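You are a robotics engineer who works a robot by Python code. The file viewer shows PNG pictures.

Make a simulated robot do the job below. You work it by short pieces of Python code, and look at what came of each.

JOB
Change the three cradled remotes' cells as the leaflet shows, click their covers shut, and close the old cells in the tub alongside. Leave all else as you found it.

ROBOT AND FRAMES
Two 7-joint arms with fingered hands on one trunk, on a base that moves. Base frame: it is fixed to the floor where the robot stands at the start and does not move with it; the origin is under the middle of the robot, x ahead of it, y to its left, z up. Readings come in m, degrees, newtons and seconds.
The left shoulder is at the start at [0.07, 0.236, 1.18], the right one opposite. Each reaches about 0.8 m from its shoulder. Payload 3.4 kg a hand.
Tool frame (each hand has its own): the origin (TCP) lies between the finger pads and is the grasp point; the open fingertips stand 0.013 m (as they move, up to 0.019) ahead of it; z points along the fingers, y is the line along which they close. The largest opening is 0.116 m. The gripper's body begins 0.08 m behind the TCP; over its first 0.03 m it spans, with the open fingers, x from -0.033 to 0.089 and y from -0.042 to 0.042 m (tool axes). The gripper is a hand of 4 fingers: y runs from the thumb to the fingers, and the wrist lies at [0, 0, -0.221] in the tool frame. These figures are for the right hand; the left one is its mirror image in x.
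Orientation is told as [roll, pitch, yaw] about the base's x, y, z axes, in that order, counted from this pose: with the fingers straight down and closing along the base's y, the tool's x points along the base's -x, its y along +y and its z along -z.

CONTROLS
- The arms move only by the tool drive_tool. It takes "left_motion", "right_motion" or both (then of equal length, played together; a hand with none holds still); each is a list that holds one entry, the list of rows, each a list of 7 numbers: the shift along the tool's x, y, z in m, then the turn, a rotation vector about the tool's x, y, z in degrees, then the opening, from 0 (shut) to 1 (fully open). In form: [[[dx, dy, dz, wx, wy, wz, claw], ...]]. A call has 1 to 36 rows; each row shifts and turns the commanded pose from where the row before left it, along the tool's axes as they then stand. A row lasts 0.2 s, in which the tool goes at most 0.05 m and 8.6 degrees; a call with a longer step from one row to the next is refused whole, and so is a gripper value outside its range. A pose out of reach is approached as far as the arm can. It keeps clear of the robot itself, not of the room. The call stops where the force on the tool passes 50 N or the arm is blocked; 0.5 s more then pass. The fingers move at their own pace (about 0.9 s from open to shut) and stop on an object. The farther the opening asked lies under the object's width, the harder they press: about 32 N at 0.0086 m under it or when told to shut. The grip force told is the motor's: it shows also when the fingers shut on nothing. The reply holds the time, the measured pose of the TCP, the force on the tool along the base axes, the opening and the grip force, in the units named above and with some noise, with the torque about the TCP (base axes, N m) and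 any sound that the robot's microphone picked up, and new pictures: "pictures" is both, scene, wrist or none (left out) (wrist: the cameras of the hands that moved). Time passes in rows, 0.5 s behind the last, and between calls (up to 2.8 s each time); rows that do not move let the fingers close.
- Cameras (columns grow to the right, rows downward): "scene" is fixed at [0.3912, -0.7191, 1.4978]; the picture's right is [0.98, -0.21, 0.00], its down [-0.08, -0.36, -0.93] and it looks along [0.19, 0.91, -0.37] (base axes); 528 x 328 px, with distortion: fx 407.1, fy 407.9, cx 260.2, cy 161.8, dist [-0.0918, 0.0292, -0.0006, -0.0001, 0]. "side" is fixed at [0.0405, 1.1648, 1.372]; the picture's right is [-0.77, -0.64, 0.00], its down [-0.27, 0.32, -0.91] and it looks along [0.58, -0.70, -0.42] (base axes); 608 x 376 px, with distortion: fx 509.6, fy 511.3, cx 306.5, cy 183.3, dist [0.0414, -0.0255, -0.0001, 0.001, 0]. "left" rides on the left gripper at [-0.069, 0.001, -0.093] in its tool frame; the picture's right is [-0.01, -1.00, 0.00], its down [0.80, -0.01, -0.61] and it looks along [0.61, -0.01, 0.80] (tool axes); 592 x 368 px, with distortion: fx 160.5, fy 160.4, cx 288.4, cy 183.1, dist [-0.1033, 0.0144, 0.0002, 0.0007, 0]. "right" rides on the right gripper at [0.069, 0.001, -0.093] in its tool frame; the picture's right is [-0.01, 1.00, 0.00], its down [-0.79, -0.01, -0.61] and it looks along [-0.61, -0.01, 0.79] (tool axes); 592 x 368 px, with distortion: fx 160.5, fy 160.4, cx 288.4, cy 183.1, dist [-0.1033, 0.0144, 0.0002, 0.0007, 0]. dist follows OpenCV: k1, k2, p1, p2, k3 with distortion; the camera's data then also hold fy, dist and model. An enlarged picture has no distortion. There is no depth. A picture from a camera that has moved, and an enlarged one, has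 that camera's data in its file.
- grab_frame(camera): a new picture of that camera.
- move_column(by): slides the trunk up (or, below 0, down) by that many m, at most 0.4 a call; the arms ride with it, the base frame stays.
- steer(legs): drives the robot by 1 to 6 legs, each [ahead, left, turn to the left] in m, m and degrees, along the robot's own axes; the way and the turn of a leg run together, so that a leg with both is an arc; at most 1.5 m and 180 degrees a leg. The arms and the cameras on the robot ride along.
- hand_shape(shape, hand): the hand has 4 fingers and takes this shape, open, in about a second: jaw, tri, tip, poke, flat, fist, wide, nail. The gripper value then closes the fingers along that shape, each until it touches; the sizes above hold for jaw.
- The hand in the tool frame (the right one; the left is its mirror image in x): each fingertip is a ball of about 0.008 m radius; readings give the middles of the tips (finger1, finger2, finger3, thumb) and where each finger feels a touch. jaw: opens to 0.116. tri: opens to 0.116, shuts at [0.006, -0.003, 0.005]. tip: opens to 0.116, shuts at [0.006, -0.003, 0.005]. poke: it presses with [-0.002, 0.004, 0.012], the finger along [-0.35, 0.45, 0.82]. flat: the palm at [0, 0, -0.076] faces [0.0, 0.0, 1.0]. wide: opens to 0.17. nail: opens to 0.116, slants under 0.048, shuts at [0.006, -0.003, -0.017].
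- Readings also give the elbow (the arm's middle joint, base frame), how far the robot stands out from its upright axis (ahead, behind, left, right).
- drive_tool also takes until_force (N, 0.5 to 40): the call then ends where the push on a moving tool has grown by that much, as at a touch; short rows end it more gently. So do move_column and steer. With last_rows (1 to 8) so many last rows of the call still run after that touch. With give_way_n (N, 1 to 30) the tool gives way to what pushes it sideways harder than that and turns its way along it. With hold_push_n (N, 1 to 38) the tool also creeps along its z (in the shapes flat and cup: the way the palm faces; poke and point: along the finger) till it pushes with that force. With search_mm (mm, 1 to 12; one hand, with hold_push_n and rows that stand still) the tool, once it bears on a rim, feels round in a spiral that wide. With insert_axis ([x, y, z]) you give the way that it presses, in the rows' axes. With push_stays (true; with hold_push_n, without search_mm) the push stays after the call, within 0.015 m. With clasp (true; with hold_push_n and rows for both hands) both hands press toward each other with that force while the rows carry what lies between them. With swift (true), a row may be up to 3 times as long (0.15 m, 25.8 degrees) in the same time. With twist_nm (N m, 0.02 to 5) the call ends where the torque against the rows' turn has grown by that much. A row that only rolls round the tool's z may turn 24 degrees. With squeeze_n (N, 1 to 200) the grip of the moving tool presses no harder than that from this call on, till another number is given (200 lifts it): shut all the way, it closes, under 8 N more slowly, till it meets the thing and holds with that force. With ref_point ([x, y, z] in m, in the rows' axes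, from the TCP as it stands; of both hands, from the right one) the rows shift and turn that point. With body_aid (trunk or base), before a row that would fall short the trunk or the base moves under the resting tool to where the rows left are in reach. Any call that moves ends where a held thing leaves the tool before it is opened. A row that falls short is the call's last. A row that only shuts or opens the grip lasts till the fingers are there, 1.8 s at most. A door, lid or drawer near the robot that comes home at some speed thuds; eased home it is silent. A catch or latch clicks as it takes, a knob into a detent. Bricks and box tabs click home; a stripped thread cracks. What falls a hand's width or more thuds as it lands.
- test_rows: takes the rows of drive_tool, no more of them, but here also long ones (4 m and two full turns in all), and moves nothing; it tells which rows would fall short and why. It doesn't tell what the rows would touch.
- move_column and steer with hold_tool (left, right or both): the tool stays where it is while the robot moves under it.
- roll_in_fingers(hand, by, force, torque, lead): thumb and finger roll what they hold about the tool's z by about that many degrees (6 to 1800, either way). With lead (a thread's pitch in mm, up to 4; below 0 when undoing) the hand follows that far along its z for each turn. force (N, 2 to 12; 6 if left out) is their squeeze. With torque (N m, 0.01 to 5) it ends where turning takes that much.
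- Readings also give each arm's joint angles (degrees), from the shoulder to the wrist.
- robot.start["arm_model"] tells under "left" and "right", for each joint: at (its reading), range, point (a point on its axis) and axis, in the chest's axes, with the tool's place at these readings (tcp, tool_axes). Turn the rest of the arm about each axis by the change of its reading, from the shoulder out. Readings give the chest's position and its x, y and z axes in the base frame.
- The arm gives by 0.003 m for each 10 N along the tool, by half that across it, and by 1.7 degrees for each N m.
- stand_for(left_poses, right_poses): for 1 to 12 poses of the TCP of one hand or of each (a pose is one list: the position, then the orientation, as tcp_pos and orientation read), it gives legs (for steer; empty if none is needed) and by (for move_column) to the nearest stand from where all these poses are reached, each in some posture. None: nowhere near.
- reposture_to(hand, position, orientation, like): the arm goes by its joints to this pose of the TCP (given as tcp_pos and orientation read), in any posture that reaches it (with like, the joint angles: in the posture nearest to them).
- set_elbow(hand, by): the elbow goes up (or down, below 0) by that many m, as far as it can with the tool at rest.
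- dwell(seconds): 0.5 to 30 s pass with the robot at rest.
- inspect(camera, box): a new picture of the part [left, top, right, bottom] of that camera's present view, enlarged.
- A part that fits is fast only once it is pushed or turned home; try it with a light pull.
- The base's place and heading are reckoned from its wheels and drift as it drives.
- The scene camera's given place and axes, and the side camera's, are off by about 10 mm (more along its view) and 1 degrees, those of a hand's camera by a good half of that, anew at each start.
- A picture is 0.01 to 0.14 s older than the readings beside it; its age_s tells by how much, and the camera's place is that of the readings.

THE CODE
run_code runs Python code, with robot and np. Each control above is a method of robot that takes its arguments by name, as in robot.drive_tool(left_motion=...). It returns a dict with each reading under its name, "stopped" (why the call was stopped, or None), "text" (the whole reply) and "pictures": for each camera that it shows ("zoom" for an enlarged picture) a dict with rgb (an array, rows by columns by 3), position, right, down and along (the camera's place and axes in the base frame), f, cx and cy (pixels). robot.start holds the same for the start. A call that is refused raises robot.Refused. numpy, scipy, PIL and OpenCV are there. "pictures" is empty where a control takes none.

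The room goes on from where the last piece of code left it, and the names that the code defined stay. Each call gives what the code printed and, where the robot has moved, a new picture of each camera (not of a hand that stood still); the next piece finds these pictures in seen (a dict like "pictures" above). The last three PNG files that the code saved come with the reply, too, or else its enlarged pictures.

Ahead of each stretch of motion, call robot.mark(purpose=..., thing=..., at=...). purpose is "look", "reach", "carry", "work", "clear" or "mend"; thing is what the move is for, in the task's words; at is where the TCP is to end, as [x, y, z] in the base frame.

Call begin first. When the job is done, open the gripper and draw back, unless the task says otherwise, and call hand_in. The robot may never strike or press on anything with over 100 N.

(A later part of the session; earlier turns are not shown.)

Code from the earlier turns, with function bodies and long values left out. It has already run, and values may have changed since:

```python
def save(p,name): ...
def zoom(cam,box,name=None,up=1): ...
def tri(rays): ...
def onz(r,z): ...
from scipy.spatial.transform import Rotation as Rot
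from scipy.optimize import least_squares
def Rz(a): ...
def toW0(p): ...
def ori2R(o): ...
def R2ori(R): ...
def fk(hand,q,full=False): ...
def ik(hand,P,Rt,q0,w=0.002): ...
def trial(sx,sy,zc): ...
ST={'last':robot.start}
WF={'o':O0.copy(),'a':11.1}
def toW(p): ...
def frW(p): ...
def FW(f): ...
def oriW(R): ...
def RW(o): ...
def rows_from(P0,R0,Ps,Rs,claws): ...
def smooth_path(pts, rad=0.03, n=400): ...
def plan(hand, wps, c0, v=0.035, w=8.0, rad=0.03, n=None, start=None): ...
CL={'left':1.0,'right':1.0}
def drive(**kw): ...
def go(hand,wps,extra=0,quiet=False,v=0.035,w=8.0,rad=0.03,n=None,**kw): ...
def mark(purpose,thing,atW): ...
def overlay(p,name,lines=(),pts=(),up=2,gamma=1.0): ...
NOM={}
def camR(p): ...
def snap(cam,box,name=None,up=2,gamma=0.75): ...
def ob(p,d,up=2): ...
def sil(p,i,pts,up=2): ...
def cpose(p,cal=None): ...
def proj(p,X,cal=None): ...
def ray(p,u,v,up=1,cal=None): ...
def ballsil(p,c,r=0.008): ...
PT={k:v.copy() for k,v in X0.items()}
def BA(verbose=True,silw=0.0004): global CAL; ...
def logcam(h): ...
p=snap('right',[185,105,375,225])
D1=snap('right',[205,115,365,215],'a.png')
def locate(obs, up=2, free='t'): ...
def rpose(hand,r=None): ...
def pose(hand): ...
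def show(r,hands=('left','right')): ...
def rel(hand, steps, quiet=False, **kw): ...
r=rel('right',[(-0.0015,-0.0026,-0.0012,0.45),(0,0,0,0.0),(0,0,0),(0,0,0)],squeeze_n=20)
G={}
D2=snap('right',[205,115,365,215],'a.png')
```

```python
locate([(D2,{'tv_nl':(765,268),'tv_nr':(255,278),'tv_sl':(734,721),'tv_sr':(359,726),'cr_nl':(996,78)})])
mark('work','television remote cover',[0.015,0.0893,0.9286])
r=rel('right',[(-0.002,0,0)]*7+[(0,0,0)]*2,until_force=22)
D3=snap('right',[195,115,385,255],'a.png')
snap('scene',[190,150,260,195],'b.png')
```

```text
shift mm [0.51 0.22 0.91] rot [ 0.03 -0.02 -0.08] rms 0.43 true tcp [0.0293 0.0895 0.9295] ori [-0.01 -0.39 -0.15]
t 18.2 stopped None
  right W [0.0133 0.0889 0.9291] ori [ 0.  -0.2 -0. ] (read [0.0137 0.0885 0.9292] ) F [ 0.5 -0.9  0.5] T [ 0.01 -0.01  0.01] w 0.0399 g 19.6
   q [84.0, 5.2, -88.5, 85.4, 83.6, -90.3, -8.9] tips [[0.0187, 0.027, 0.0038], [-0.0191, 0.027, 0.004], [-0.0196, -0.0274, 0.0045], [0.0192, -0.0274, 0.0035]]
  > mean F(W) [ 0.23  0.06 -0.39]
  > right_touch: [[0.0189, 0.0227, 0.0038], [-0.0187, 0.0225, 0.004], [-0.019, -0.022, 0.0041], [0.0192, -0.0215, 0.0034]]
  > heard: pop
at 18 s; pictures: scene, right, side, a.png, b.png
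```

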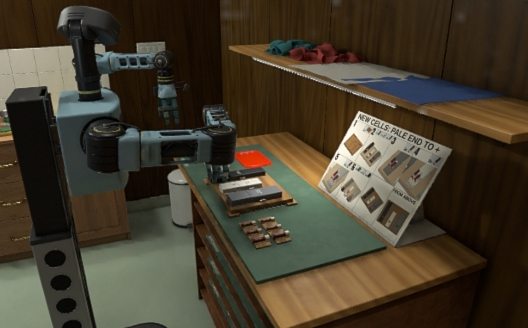

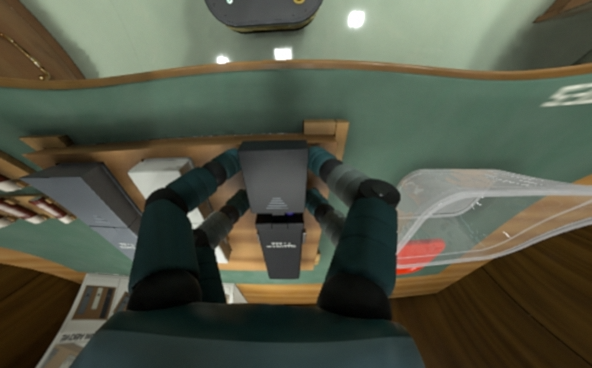

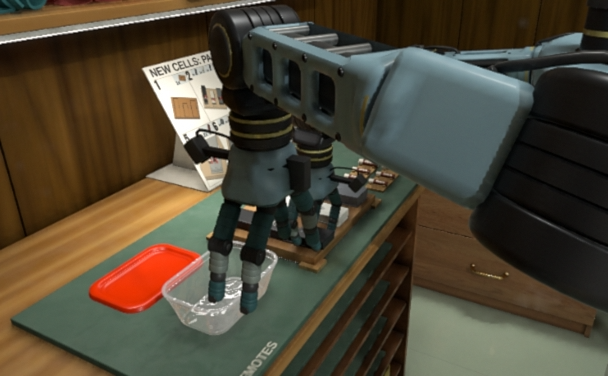

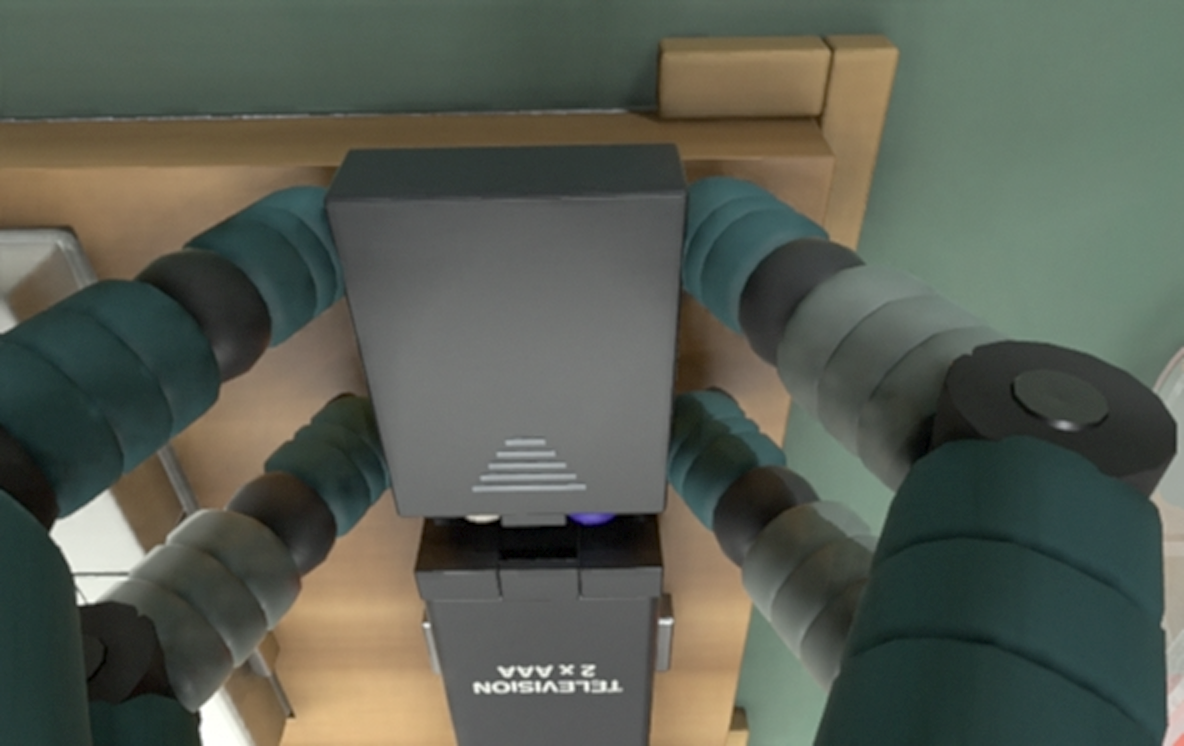

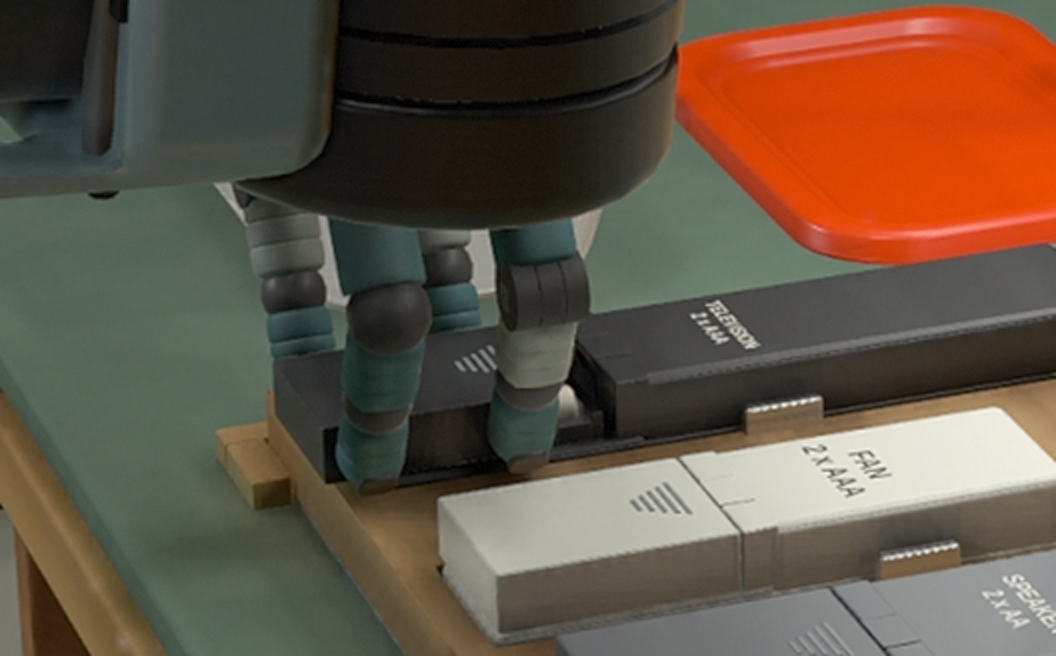

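```python
mark('carry','television remote cover',[0.155,-0.19,0.912])
r=rel('right',[(-0.0005,0,0.002)]*3+[(-0.001,0,0.004)]*4,until_force=3)
D4=snap('right',[195,115,385,255],'a.png')
snap('scene',[190,150,260,195],'b.png')
```

```text
t 20.1 stopped None
  right W [0.0087 0.0885 0.9513] ori [-0.  -0.3 -0. ] (read [0.0084 0.0895 0.9514] ) F [ 0.7  0.7 -0.3] T [-0.01  0.05  0.  ] w 0.0399 g 19.6
   q [86.2, 5.4, -87.4, 87.0, 85.7, -91.8, -7.7] tips [[0.0187, 0.027, 0.0038], [-0.0191, 0.027, 0.004], [-0.0196, -0.0274, 0.0045], [0.0192, -0.0274, 0.0035]]
  > right_touch: [[0.019, 0.0217, 0.004], [-0.0188, 0.0224, 0.0041], [-0.019, -0.0227, 0.0043], [0.0194, -0.0213, 0.004]]
at 20 s; pictures: scene, right, side, a.png, b.png
```

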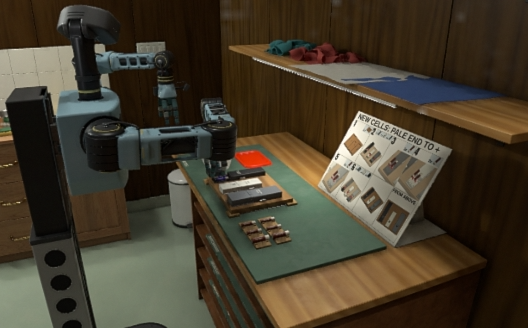

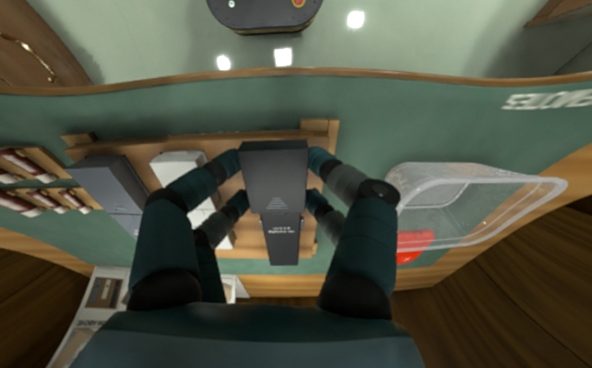

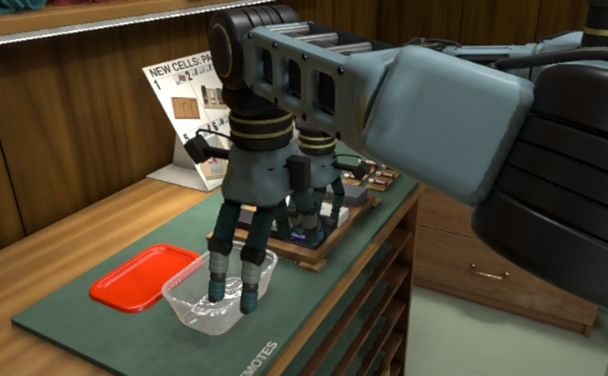

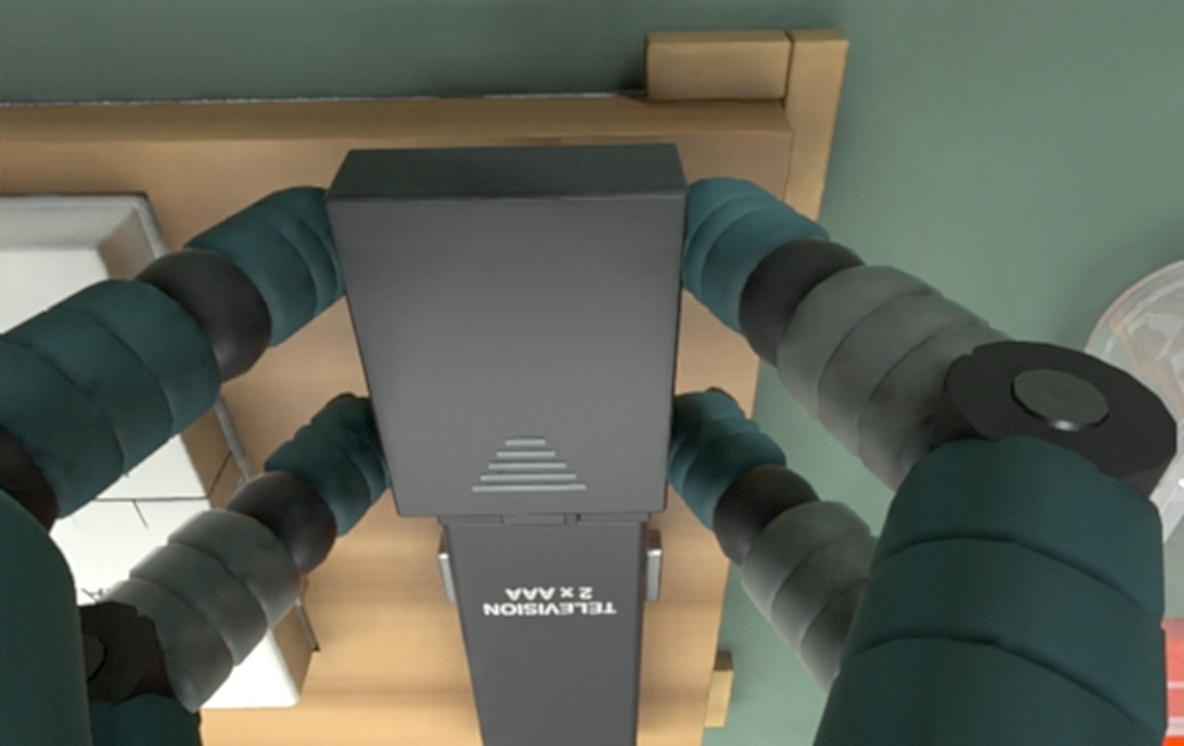

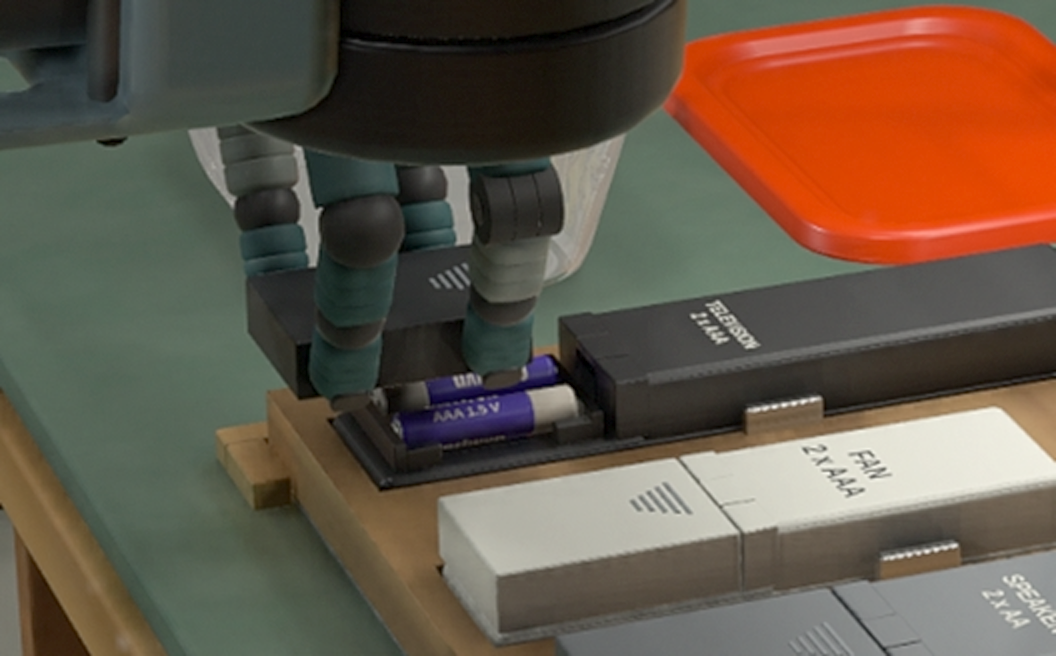

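```python
PARK={'tv':(0.155,-0.20),'fan':(0.155,-0.285),'sp':(0.155,-0.375)}
x,y=PARK['tv']
r=go('right',[([0.012,0.075,0.98],0,0),([x,y+0.01,0.975],0,0),([x,y,0.918],0,0)],v=0.04,rad=0.04,quiet=True)
r=rel('right',[(0,0,-0.002)]*8,until_force=2.5)
E1=snap('right',[195,115,385,255],'a.png')
```

```text
t 25.0 stopped stopped in row 8 (right hand): the force on the tool changed by as much as was asked; the commanded pose now lies on the row's line, as far along as the tool got
  right W [ 0.153  -0.2016  0.9056] ori [-0.2  0.  -0.5] (read [ 0.1534 -0.2026  0.9061] ) F [0.1 0.5 0.3] T [ 0.01 -0.    0.  ] w 0.0402 g 20.6
   q [80.7, 38.8, -85.2, 75.3, 83.2, -87.0, -52.2] tips [[0.0187, 0.027, 0.0038], [-0.0191, 0.027, 0.004], [-0.0196, -0.0274, 0.0045], [0.0192, -0.0274, 0.0035]]
  > right_touch: [[0.0205, 0.0216, 0.0045], [-0.0191, 0.022, 0.0038], [-0.0192, -0.0215, 0.003], [0.0198, -0.0218, 0.0037]]
  > stopped in row 8 (right hand): the force on the tool changed by as much as was asked; the commanded pose now lies on the row's line, as far along as the tool got
at 25 s; pictures: scene, right, side, a.png
```

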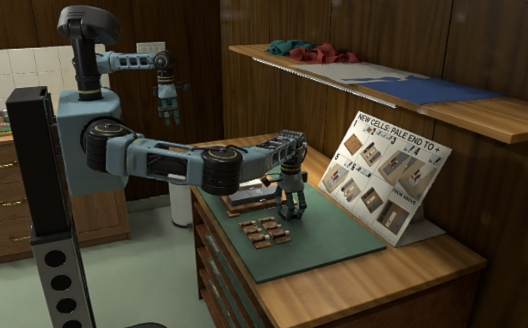

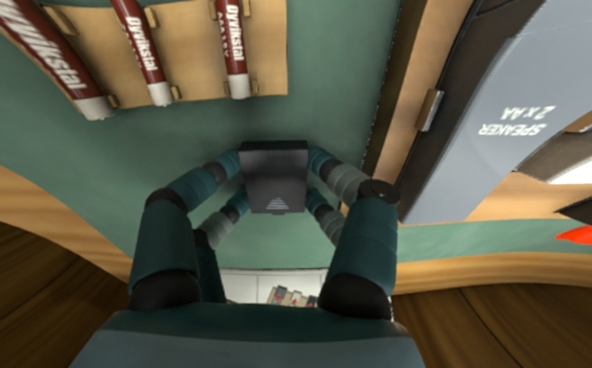

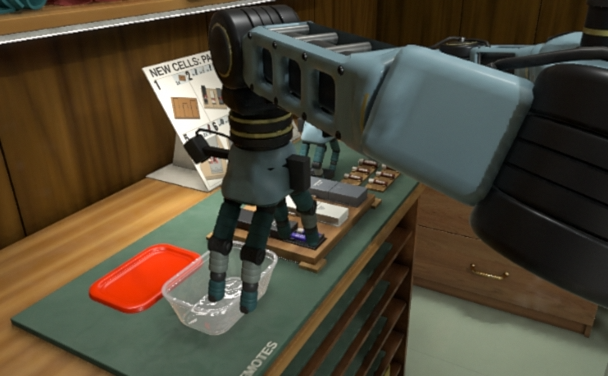

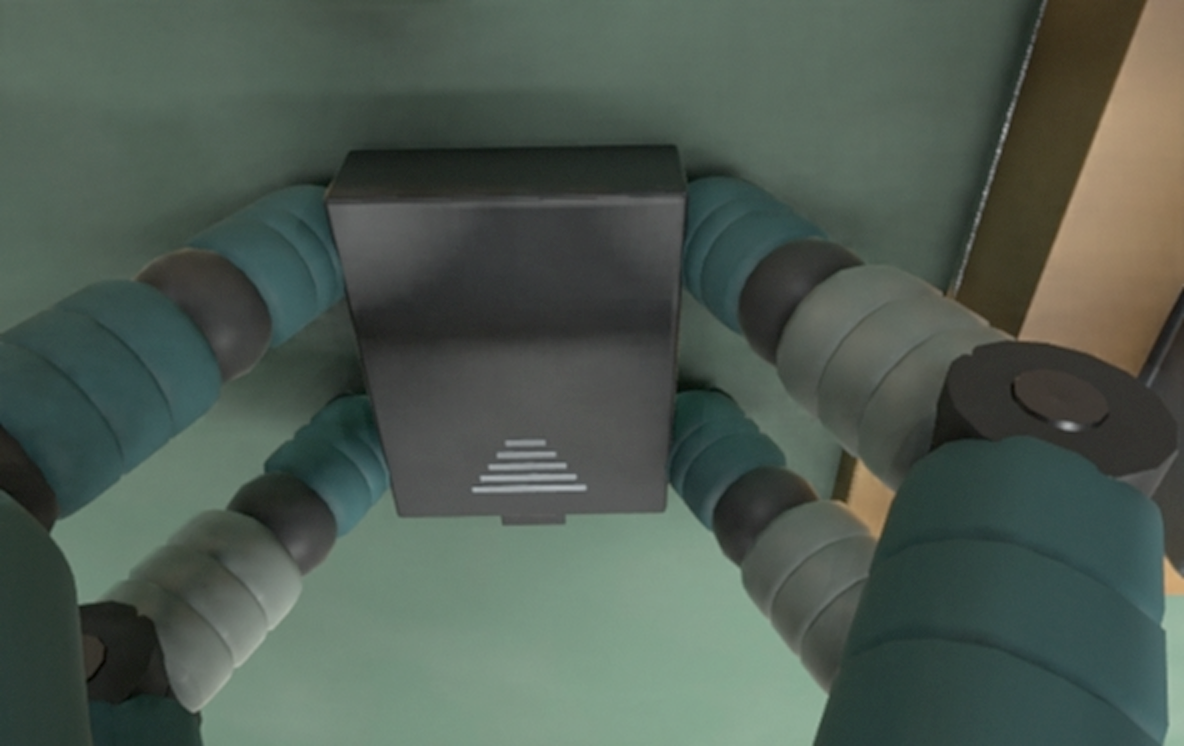

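```python
PK={'tv':pose('right')}
E2=snap('right',[0,0,300,130])
mark('clear','television remote cover',[0.153,-0.2016,0.95])
r=rel('right',[(0,0,0.0005,0.42),(0,0,0.0005,0.52),(0,0,0.002,0.52)],quiet=True)
mark('reach','fan remote cover',[0.029,0.0,0.9305])
r=go('right',[([0.15,-0.20,0.975],0,0.54),([0.025,-0.005,0.985],0,0.54),([0.027,0.0,0.955],0,0.54)],v=0.04,rad=0.04)
F1=snap('right',[205,115,365,215],'a.png')
F2=snap('right',[385,110,520,230],'b.png')
snap('scene',[200,160,260,197],'c.png')
```

```text
t 29.5 stopped None
  right W [ 0.0258 -0.0017  0.9569] ori [ 0.2 -0.1  0. ] (read [ 0.026  -0.0028  0.9565] ) F [0.3 0.1 0.8] T [ 0.    0.   -0.04] w 0.061 g 0.0
   q [85.3, 22.8, -84.8, 99.1, 86.0, -93.7, -13.3] tips [[0.0193, 0.0395, 0.0048], [-0.0186, 0.0391, 0.0044], [-0.0193, -0.0379, 0.0054], [0.0183, -0.039, 0.0047]]
at 30 s; pictures: scene, right, side, a.png, b.png, c.png
```

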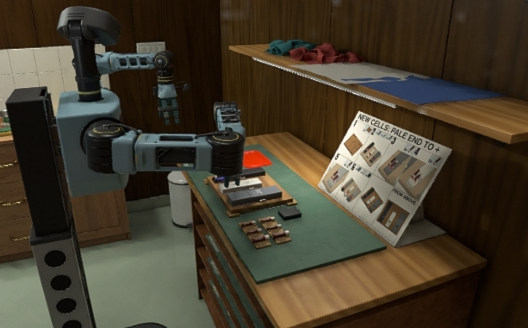

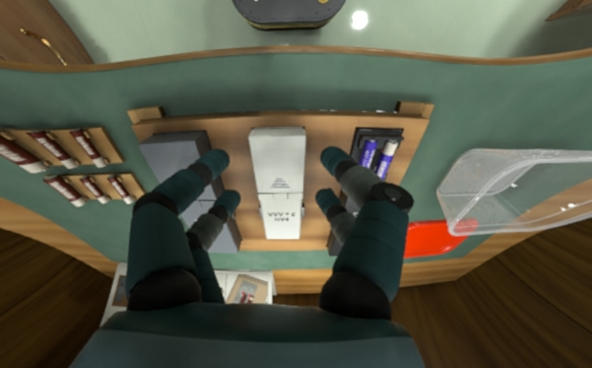

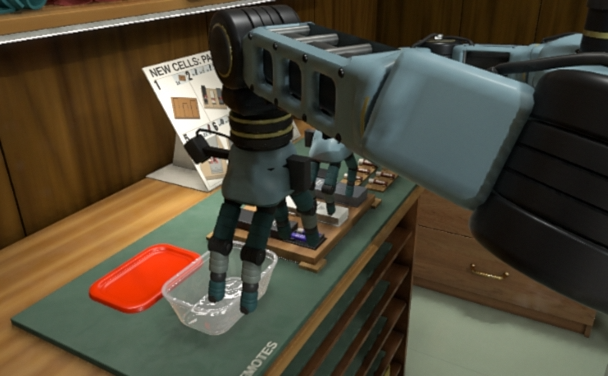

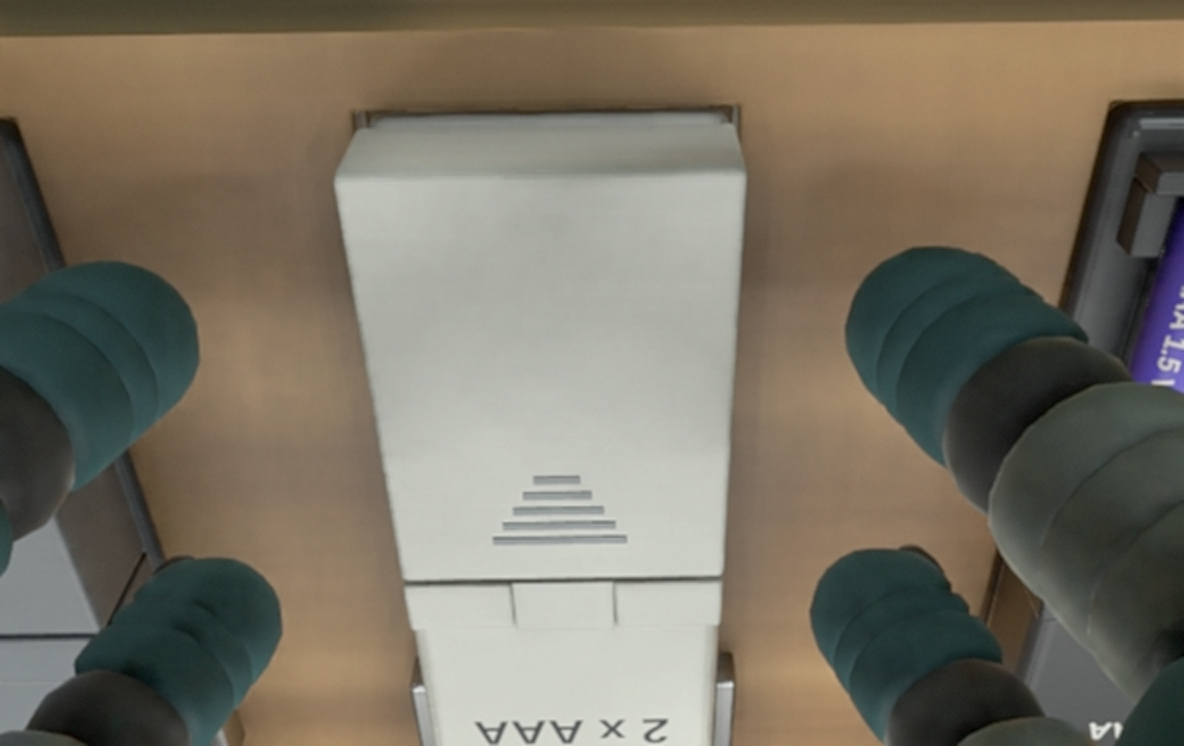

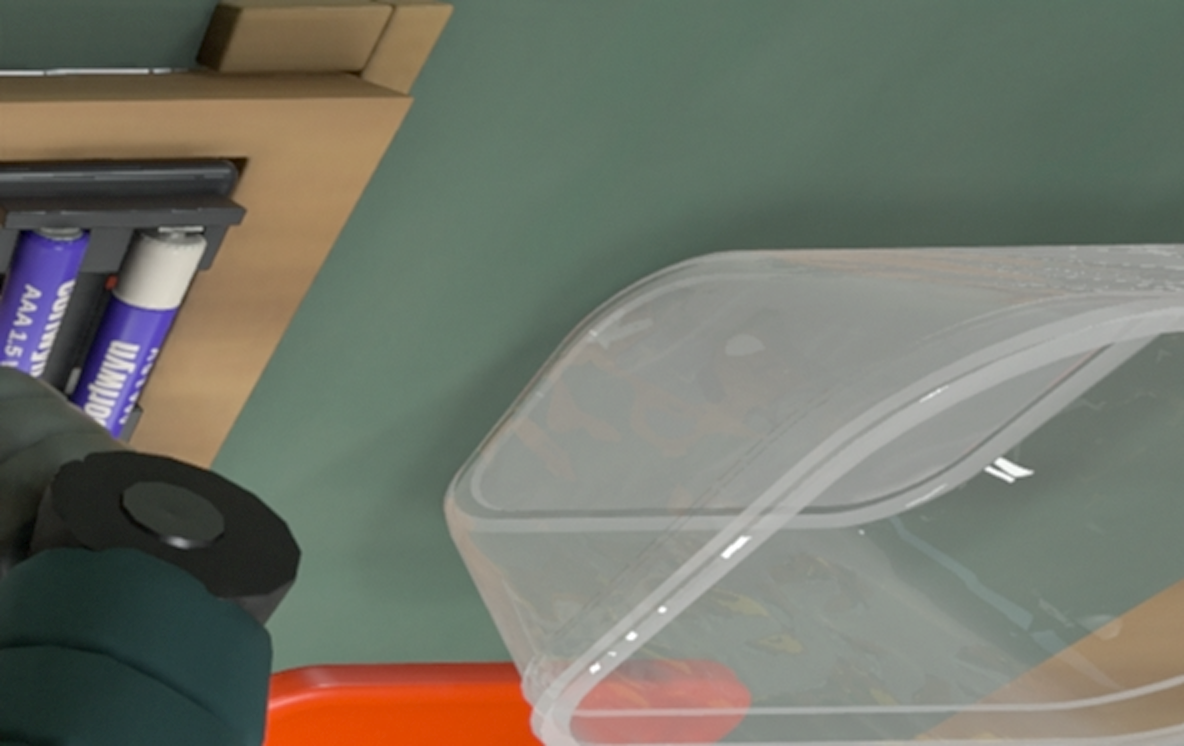

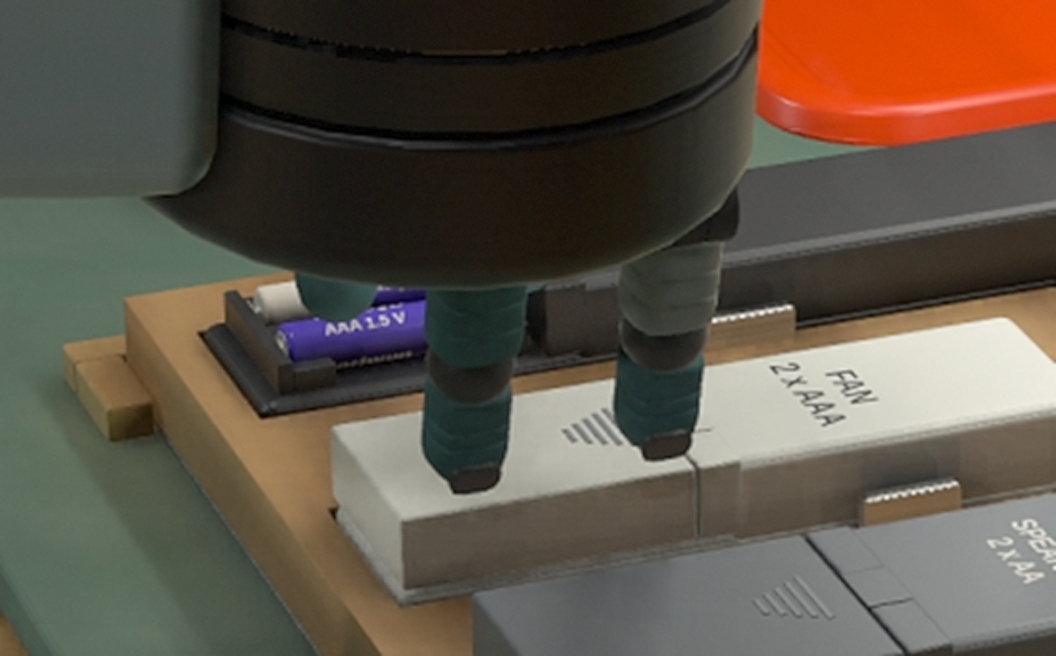

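```python
t=locate([(F1,{'fan_nl':(747,171),'fan_nr':(334,178),'fan_sl':(723,575),'fan_sr':(403,580)}),(F2,{'cr_nl':(413,97)})])
F3=snap('right',[335,115,425,185])
d=np.array([0.029,0.0,0.9298])-t
r=rel('right',[(d[0]*0.5,d[1]*0.5,d[2]*0.35,0.54),(d[0]*0.5,d[1]*0.5,d[2]*0.35,0.52),(0,0,d[2]*0.22,0.5),(0,0,d[2]*0.08,0.48)],until_force=6)
F4=snap('right',[205,115,365,215],'a.png')
```

```text
shift mm [0.58 0.53 1.46] rot [-0.12 -0.14 -0.05] rms 0.65 true tcp [ 0.0264 -0.0011  0.9583] ori [ 0.04 -0.26 -0.03]
t 31.3 stopped None
  right W [ 0.0292 -0.0014  0.9304] ori [ 0.1 -0.2  0.1] (read [ 0.0281 -0.003   0.9288] ) F [-0.3 -0.4  0.4] T [-0.   -0.02  0.  ] w 0.0549 g 0.1
   q [82.6, 22.6, -86.6, 98.0, 83.1, -91.0, -14.1] tips [[0.019, 0.0355, 0.0041], [-0.0187, 0.0346, 0.0038], [-0.0193, -0.035, 0.004], [0.0191, -0.0362, 0.005]]
at 31 s; pictures: scene, right, side, a.png
```

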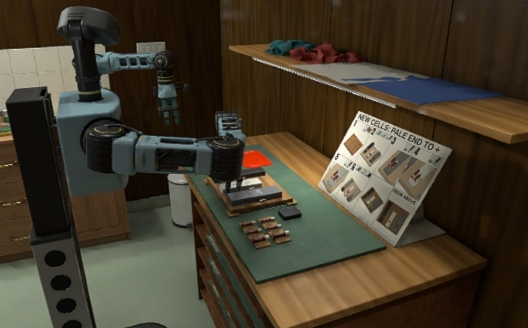

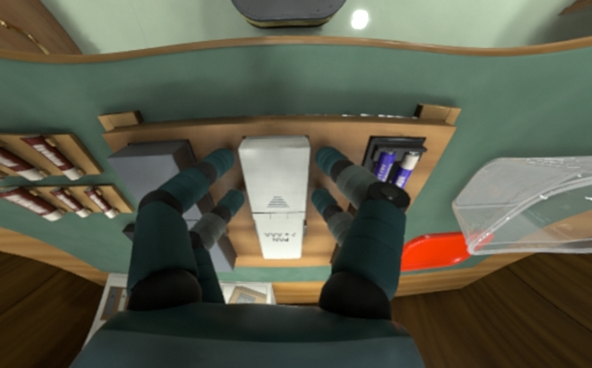

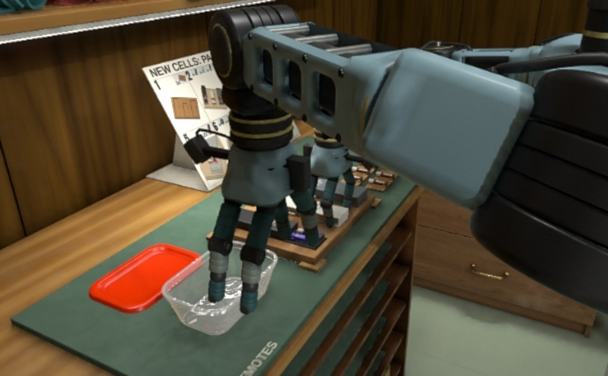

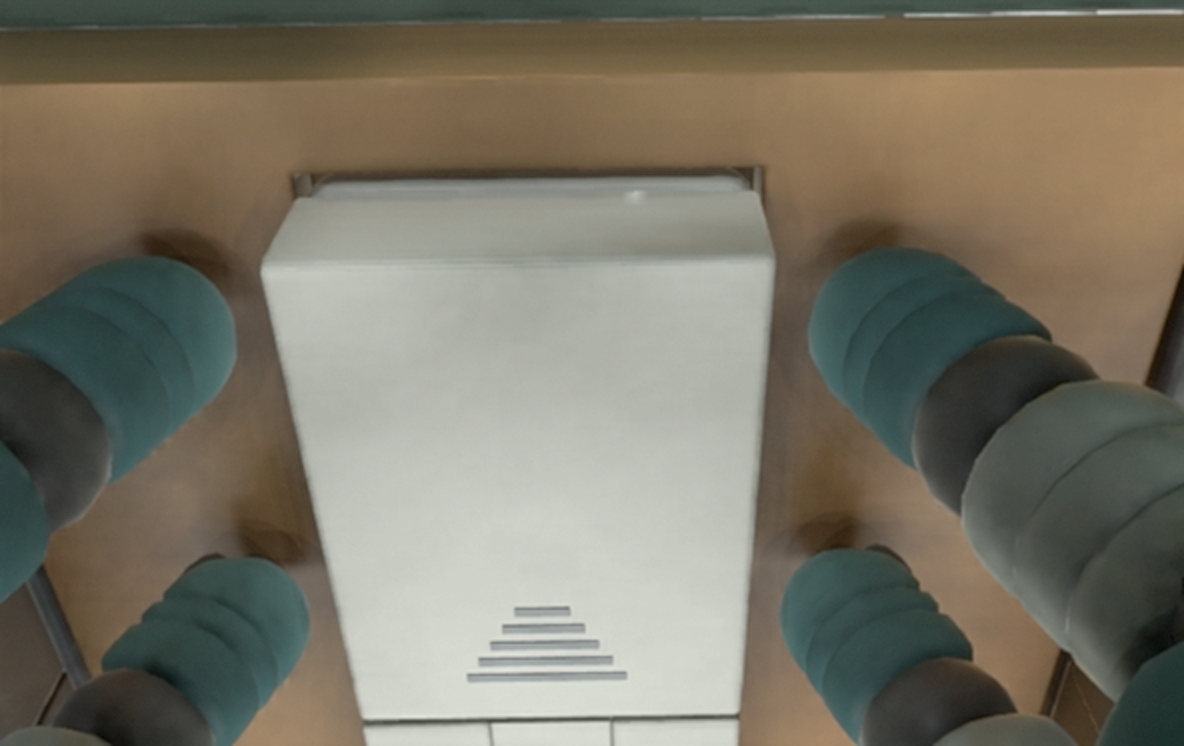

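```python
t=locate([(F4,{'fan_nl':(776,258),'fan_nr':(260,268),'fan_sl':(740,714),'fan_sr':(361,719)})])
d=np.array([0.029,0.0,0.9298])-t; print(d)
r=rel('right',[(d[0],d[1],d[2]*0.5,0.42),(0,0,0,0.0),(0,0,0)],squeeze_n=20)
G['fan']=pose('right'); F5=snap('right',[205,115,365,215],'a.png')
mark('work','fan remote cover',[0.015,0,0.93])
r=rel('right',[(-0.002,0,0)]*7,until_force=22)
assert r['stopped'] is None
mark('carry','fan remote cover',[0.155,-0.285,0.906])
r=rel('right',[(-0.0005,0,0.003)]+[(-0.0005,0,0.005)]*3,until_force=4)
assert r['stopped'] is None
x,y=PARK['fan']
r=go('right',[([0.013,-0.01,0.98],0,0),([x,y+0.01,0.975],0,0),([x,y,0.913],0,0)],v=0.04,rad=0.04,quiet=True)
r=rel('right',[(0,0,-0.002)]*7,until_force=2.5)
E3=snap('right',[195,115,385,255],'b.png'); E4=snap('right',[100,0,420,130],'c.png')
```

```text
shift mm [ 0.65  0.64 -0.27] rot [-0.06 -0.11 -0.16] rms 0.85 true tcp [ 0.0298 -0.0008  0.9302] ori [ 0.09 -0.28 -0.04]
[-0.0008  0.0008 -0.0004]
t 32.5 stopped None
  right W [ 0.0292 -0.0017  0.929 ] ori [ 0.1 -0.3  0. ] (read [ 0.0286 -0.0001  0.9278] ) F [ 0.6 -1.1  0.6] T [-0.   -0.06  0.01] w 0.0411 g 19.8
   q [82.6, 22.4, -86.7, 98.0, 83.0, -91.0, -14.0] tips [[0.0188, 0.0278, 0.0038], [-0.02, 0.0276, 0.0039], [-0.0191, -0.0286, 0.0038], [0.0192, -0.0271, 0.004]]
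  > mean F(W) [ 0.35 -1.1   0.43]
  > right_touch: [[0.0184, 0.0229, 0.0044], [-0.0192, 0.0222, 0.0036], [-0.0192, -0.0234, 0.004], [0.0192, -0.0232, 0.0042]]
t 34.3 stopped None
  right W [ 0.0132 -0.0002  0.9272] ori [ 0.3 -0.3  0.1] (read [0.0134 0.0006 0.9277] ) F [ 0.8 -0.7  1.4] T [-0.01  0.01  0.  ] w 0.0414 g 20.2
   q [82.2, 23.3, -86.7, 101.5, 82.7, -91.2, -11.3] tips [[0.0188, 0.0278, 0.0038], [-0.02, 0.0276, 0.0039], [-0.0185, -0.0266, 0.0042], [0.0192, -0.0271, 0.004]]
  > right_touch: [[0.0186, 0.0219, 0.0039], [-0.0188, 0.0226, 0.0044], [-0.0196, -0.0225, 0.0047], [0.0186, -0.0228, 0.0041]]
  > heard: pop
t 35.6 stopped None
  right W [0.0118 0.0006 0.9454] ori [ 0.2 -0.2  0.1] (read [ 0.0124 -0.0006  0.9454] ) F [-0.2  0.7  0. ] T [-0.03 -0.04 -0.02] w 0.0414 g 20.1
   q [83.5, 23.3, -85.2, 102.1, 84.4, -93.0, -10.8] tips [[0.0188, 0.0278, 0.0038], [-0.02, 0.0276, 0.0039], [-0.0185, -0.0266, 0.0042], [0.0192, -0.0271, 0.004]]
  > right_touch: [[0.0186, 0.0213, 0.0038], [-0.0188, 0.0218, 0.0045], [-0.0192, -0.0226, 0.0036], [0.0191, -0.0225, 0.0042]]
t 40.8 stopped stopped in row 6 (right hand): the force on the tool changed by as much as was asked; the commanded pose now lies on the row's line, as far along as the tool got
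  right W [ 0.156  -0.2863  0.9065] ori [-0.1  0.5  0.2] (read [ 0.1565 -0.2874  0.9062] ) F [-0.5 -0.3 -0.3] T [ 0.02 -0.01  0.01] w 0.0414 g 20.0
   q [78.4, 46.7, -81.7, 72.0, 82.7, -87.6, -64.4] tips [[0.0188, 0.0278, 0.0038], [-0.02, 0.0276, 0.0039], [-0.0185, -0.0266, 0.0042], [0.0192, -0.0271, 0.004]]
  > right_touch: [[0.0187, 0.0221, 0.0041], [-0.0185, 0.0218, 0.0042], [-0.0196, -0.0216, 0.0037], [0.0191, -0.0212, 0.0037]]
  > stopped in row 6 (right hand): the force on the tool changed by as much as was asked; the commanded pose now lies on the row's line, as far along as the tool got
at 41 s; pictures: scene, right, side, a.png, b.png, c.png
```

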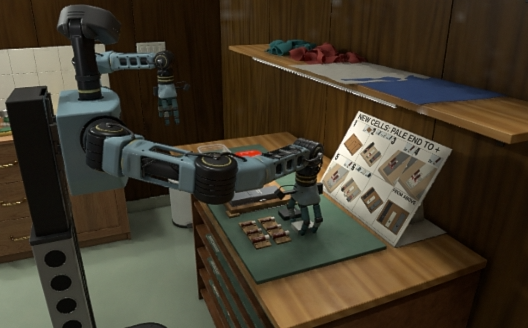

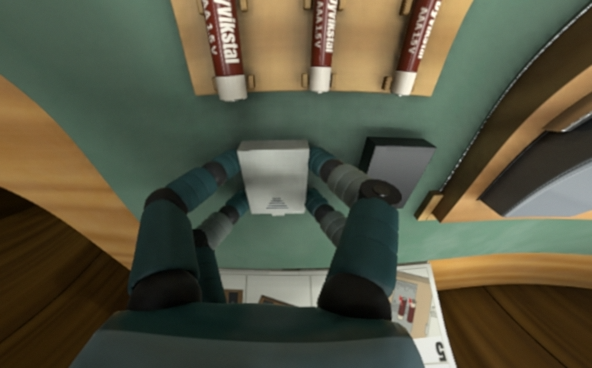

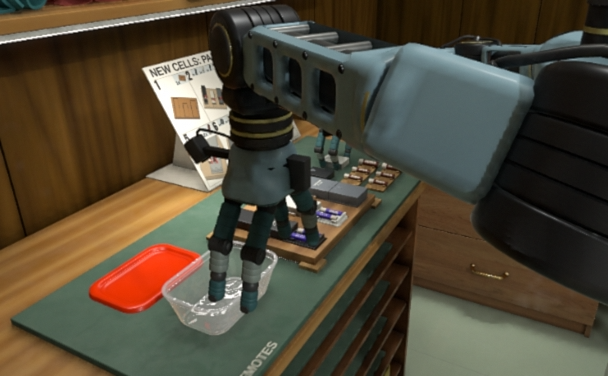

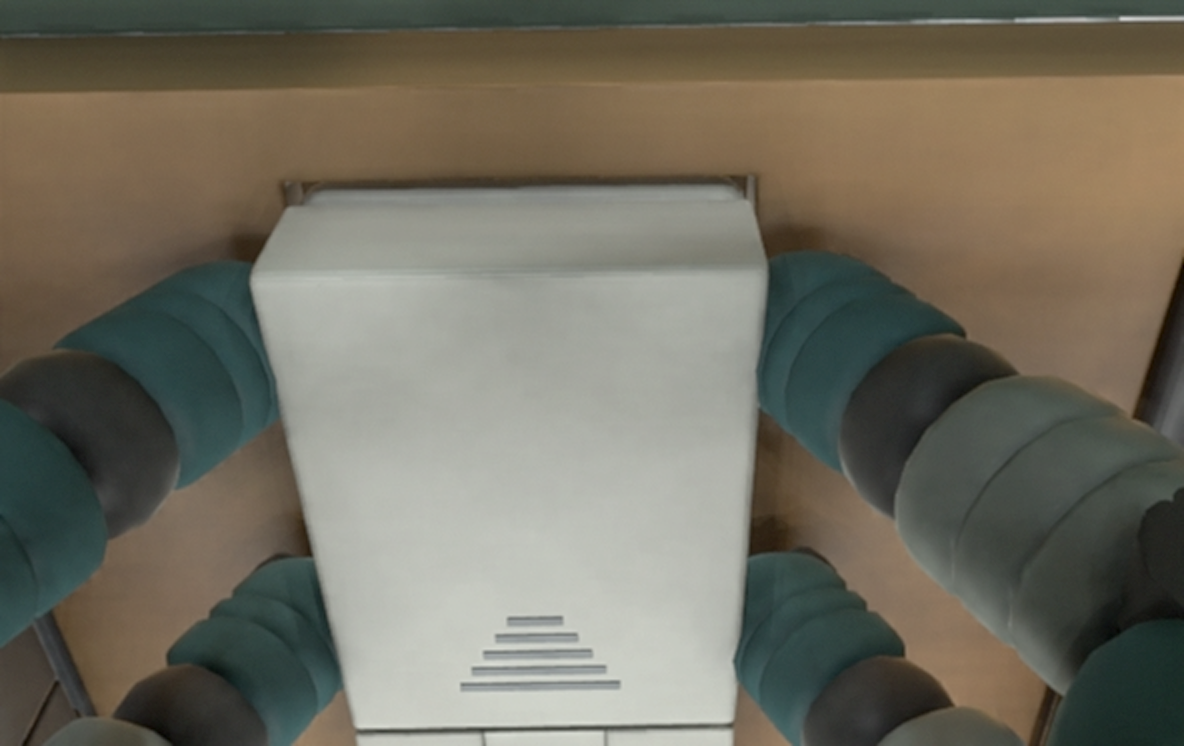

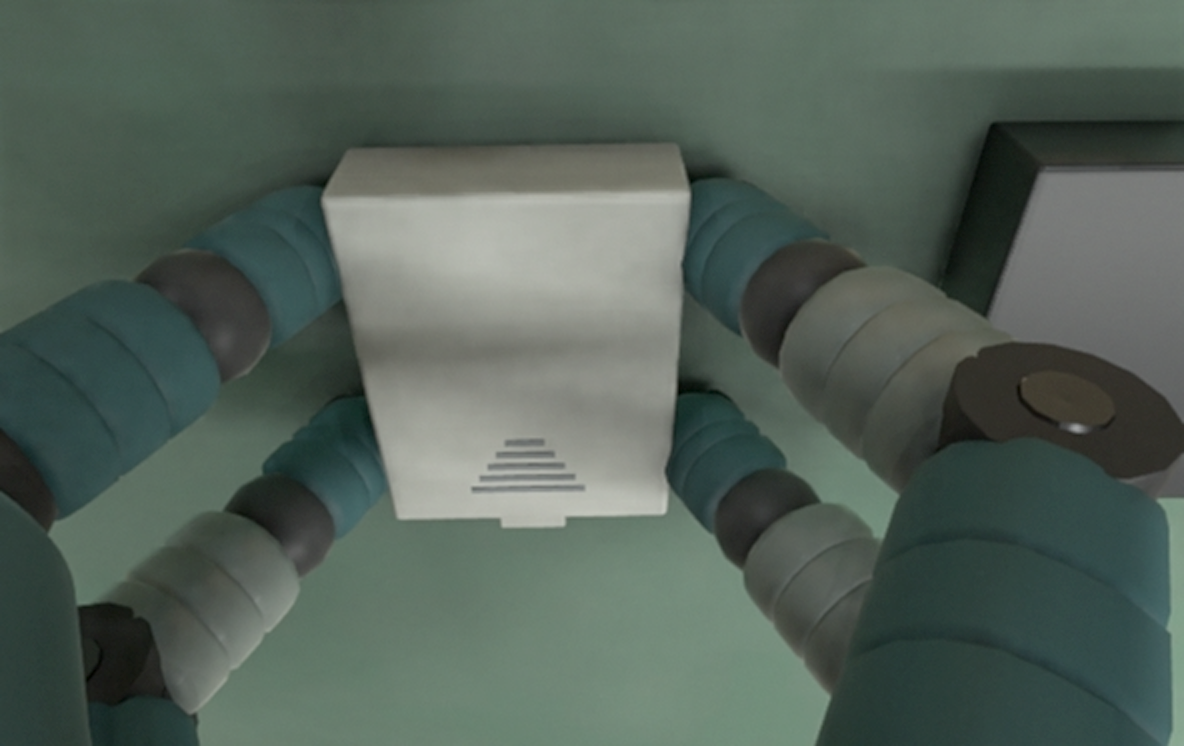

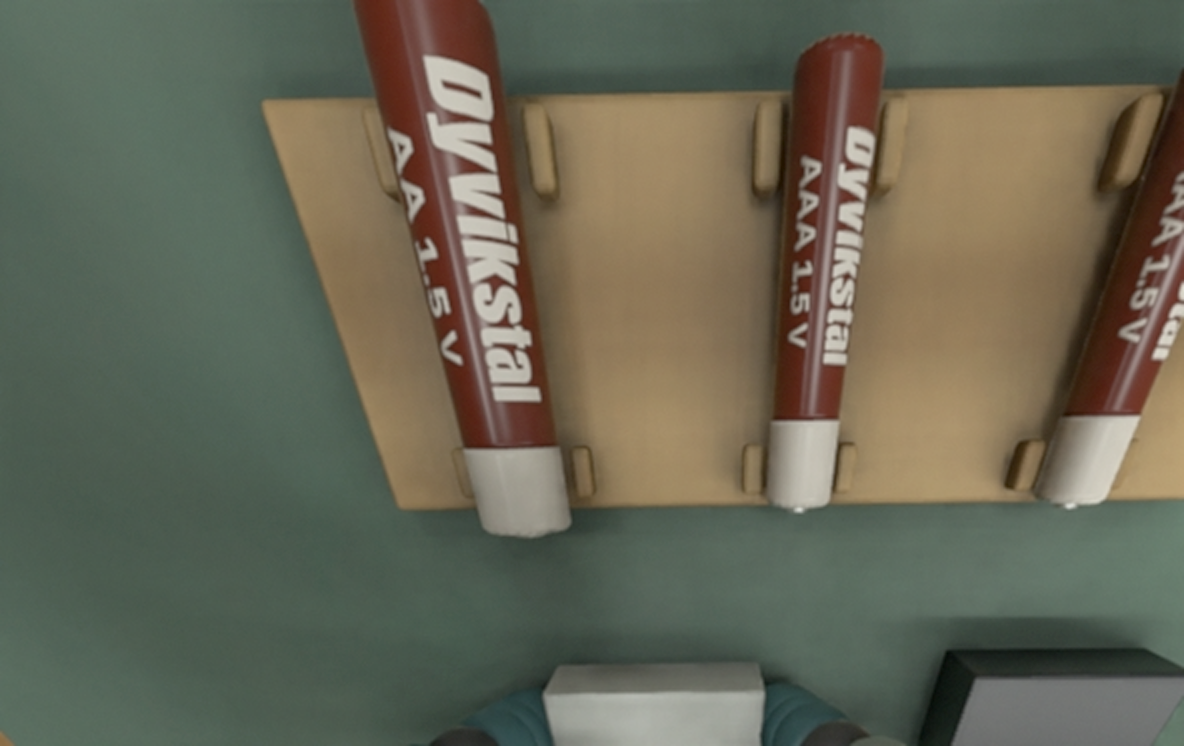

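```python
PK['fan']=pose('right')
def pose(hand):
    p=robot.grab_frame(camera=hand)['pictures'][hand]; R=camR(p)@NOM[hand][1].T
    P=np.array(p['position'])-R@NOM[hand][0]
    P2,R2=rpose(hand)
    if np.linalg.norm(P-P2)<0.005:
        P=(P+P2)/2; R=Rot.from_matrix([R,R2]).mean().as_matrix()
    return P,R
mark('clear','fan remote cover',[0.156,-0.286,0.95])
r=rel('right',[(0,0,0.0005,0.42),(0,0,0.0005,0.52),(0,0,0.002,0.52)],quiet=True)
mark('reach','speaker remote cover',[0.0315,-0.0897,0.931])
r=go('right',[([0.153,-0.285,0.975],0,0.54),([0.027,-0.093,0.987],0,0.61),([0.03,-0.0897,0.96],0,0.61)],v=0.04,rad=0.04)
H1=snap('right',[195,105,375,220],'a.png')
H2=snap('right',[340,105,480,195],'b.png')
H3=snap('right',[20,110,200,225],'c.png')
```

```text
t 45.1 stopped None
  right W [ 0.0301 -0.0896  0.9595] ori [-0.2 -0.4  0.1] (read [ 0.0302 -0.0899  0.9602] ) F [-0.1  0.1  0.2] T [-0.   -0.01  0.01] w 0.0675 g 0.0
   q [81.7, 38.7, -80.5, 108.0, 84.7, -96.0, -20.7] tips [[0.0188, 0.043, 0.0038], [-0.0199, 0.0423, 0.0047], [-0.0183, -0.0421, 0.0041], [0.0194, -0.0421, 0.0034]]
at 45 s; pictures: scene, right, side, a.png, b.png, c.png
```

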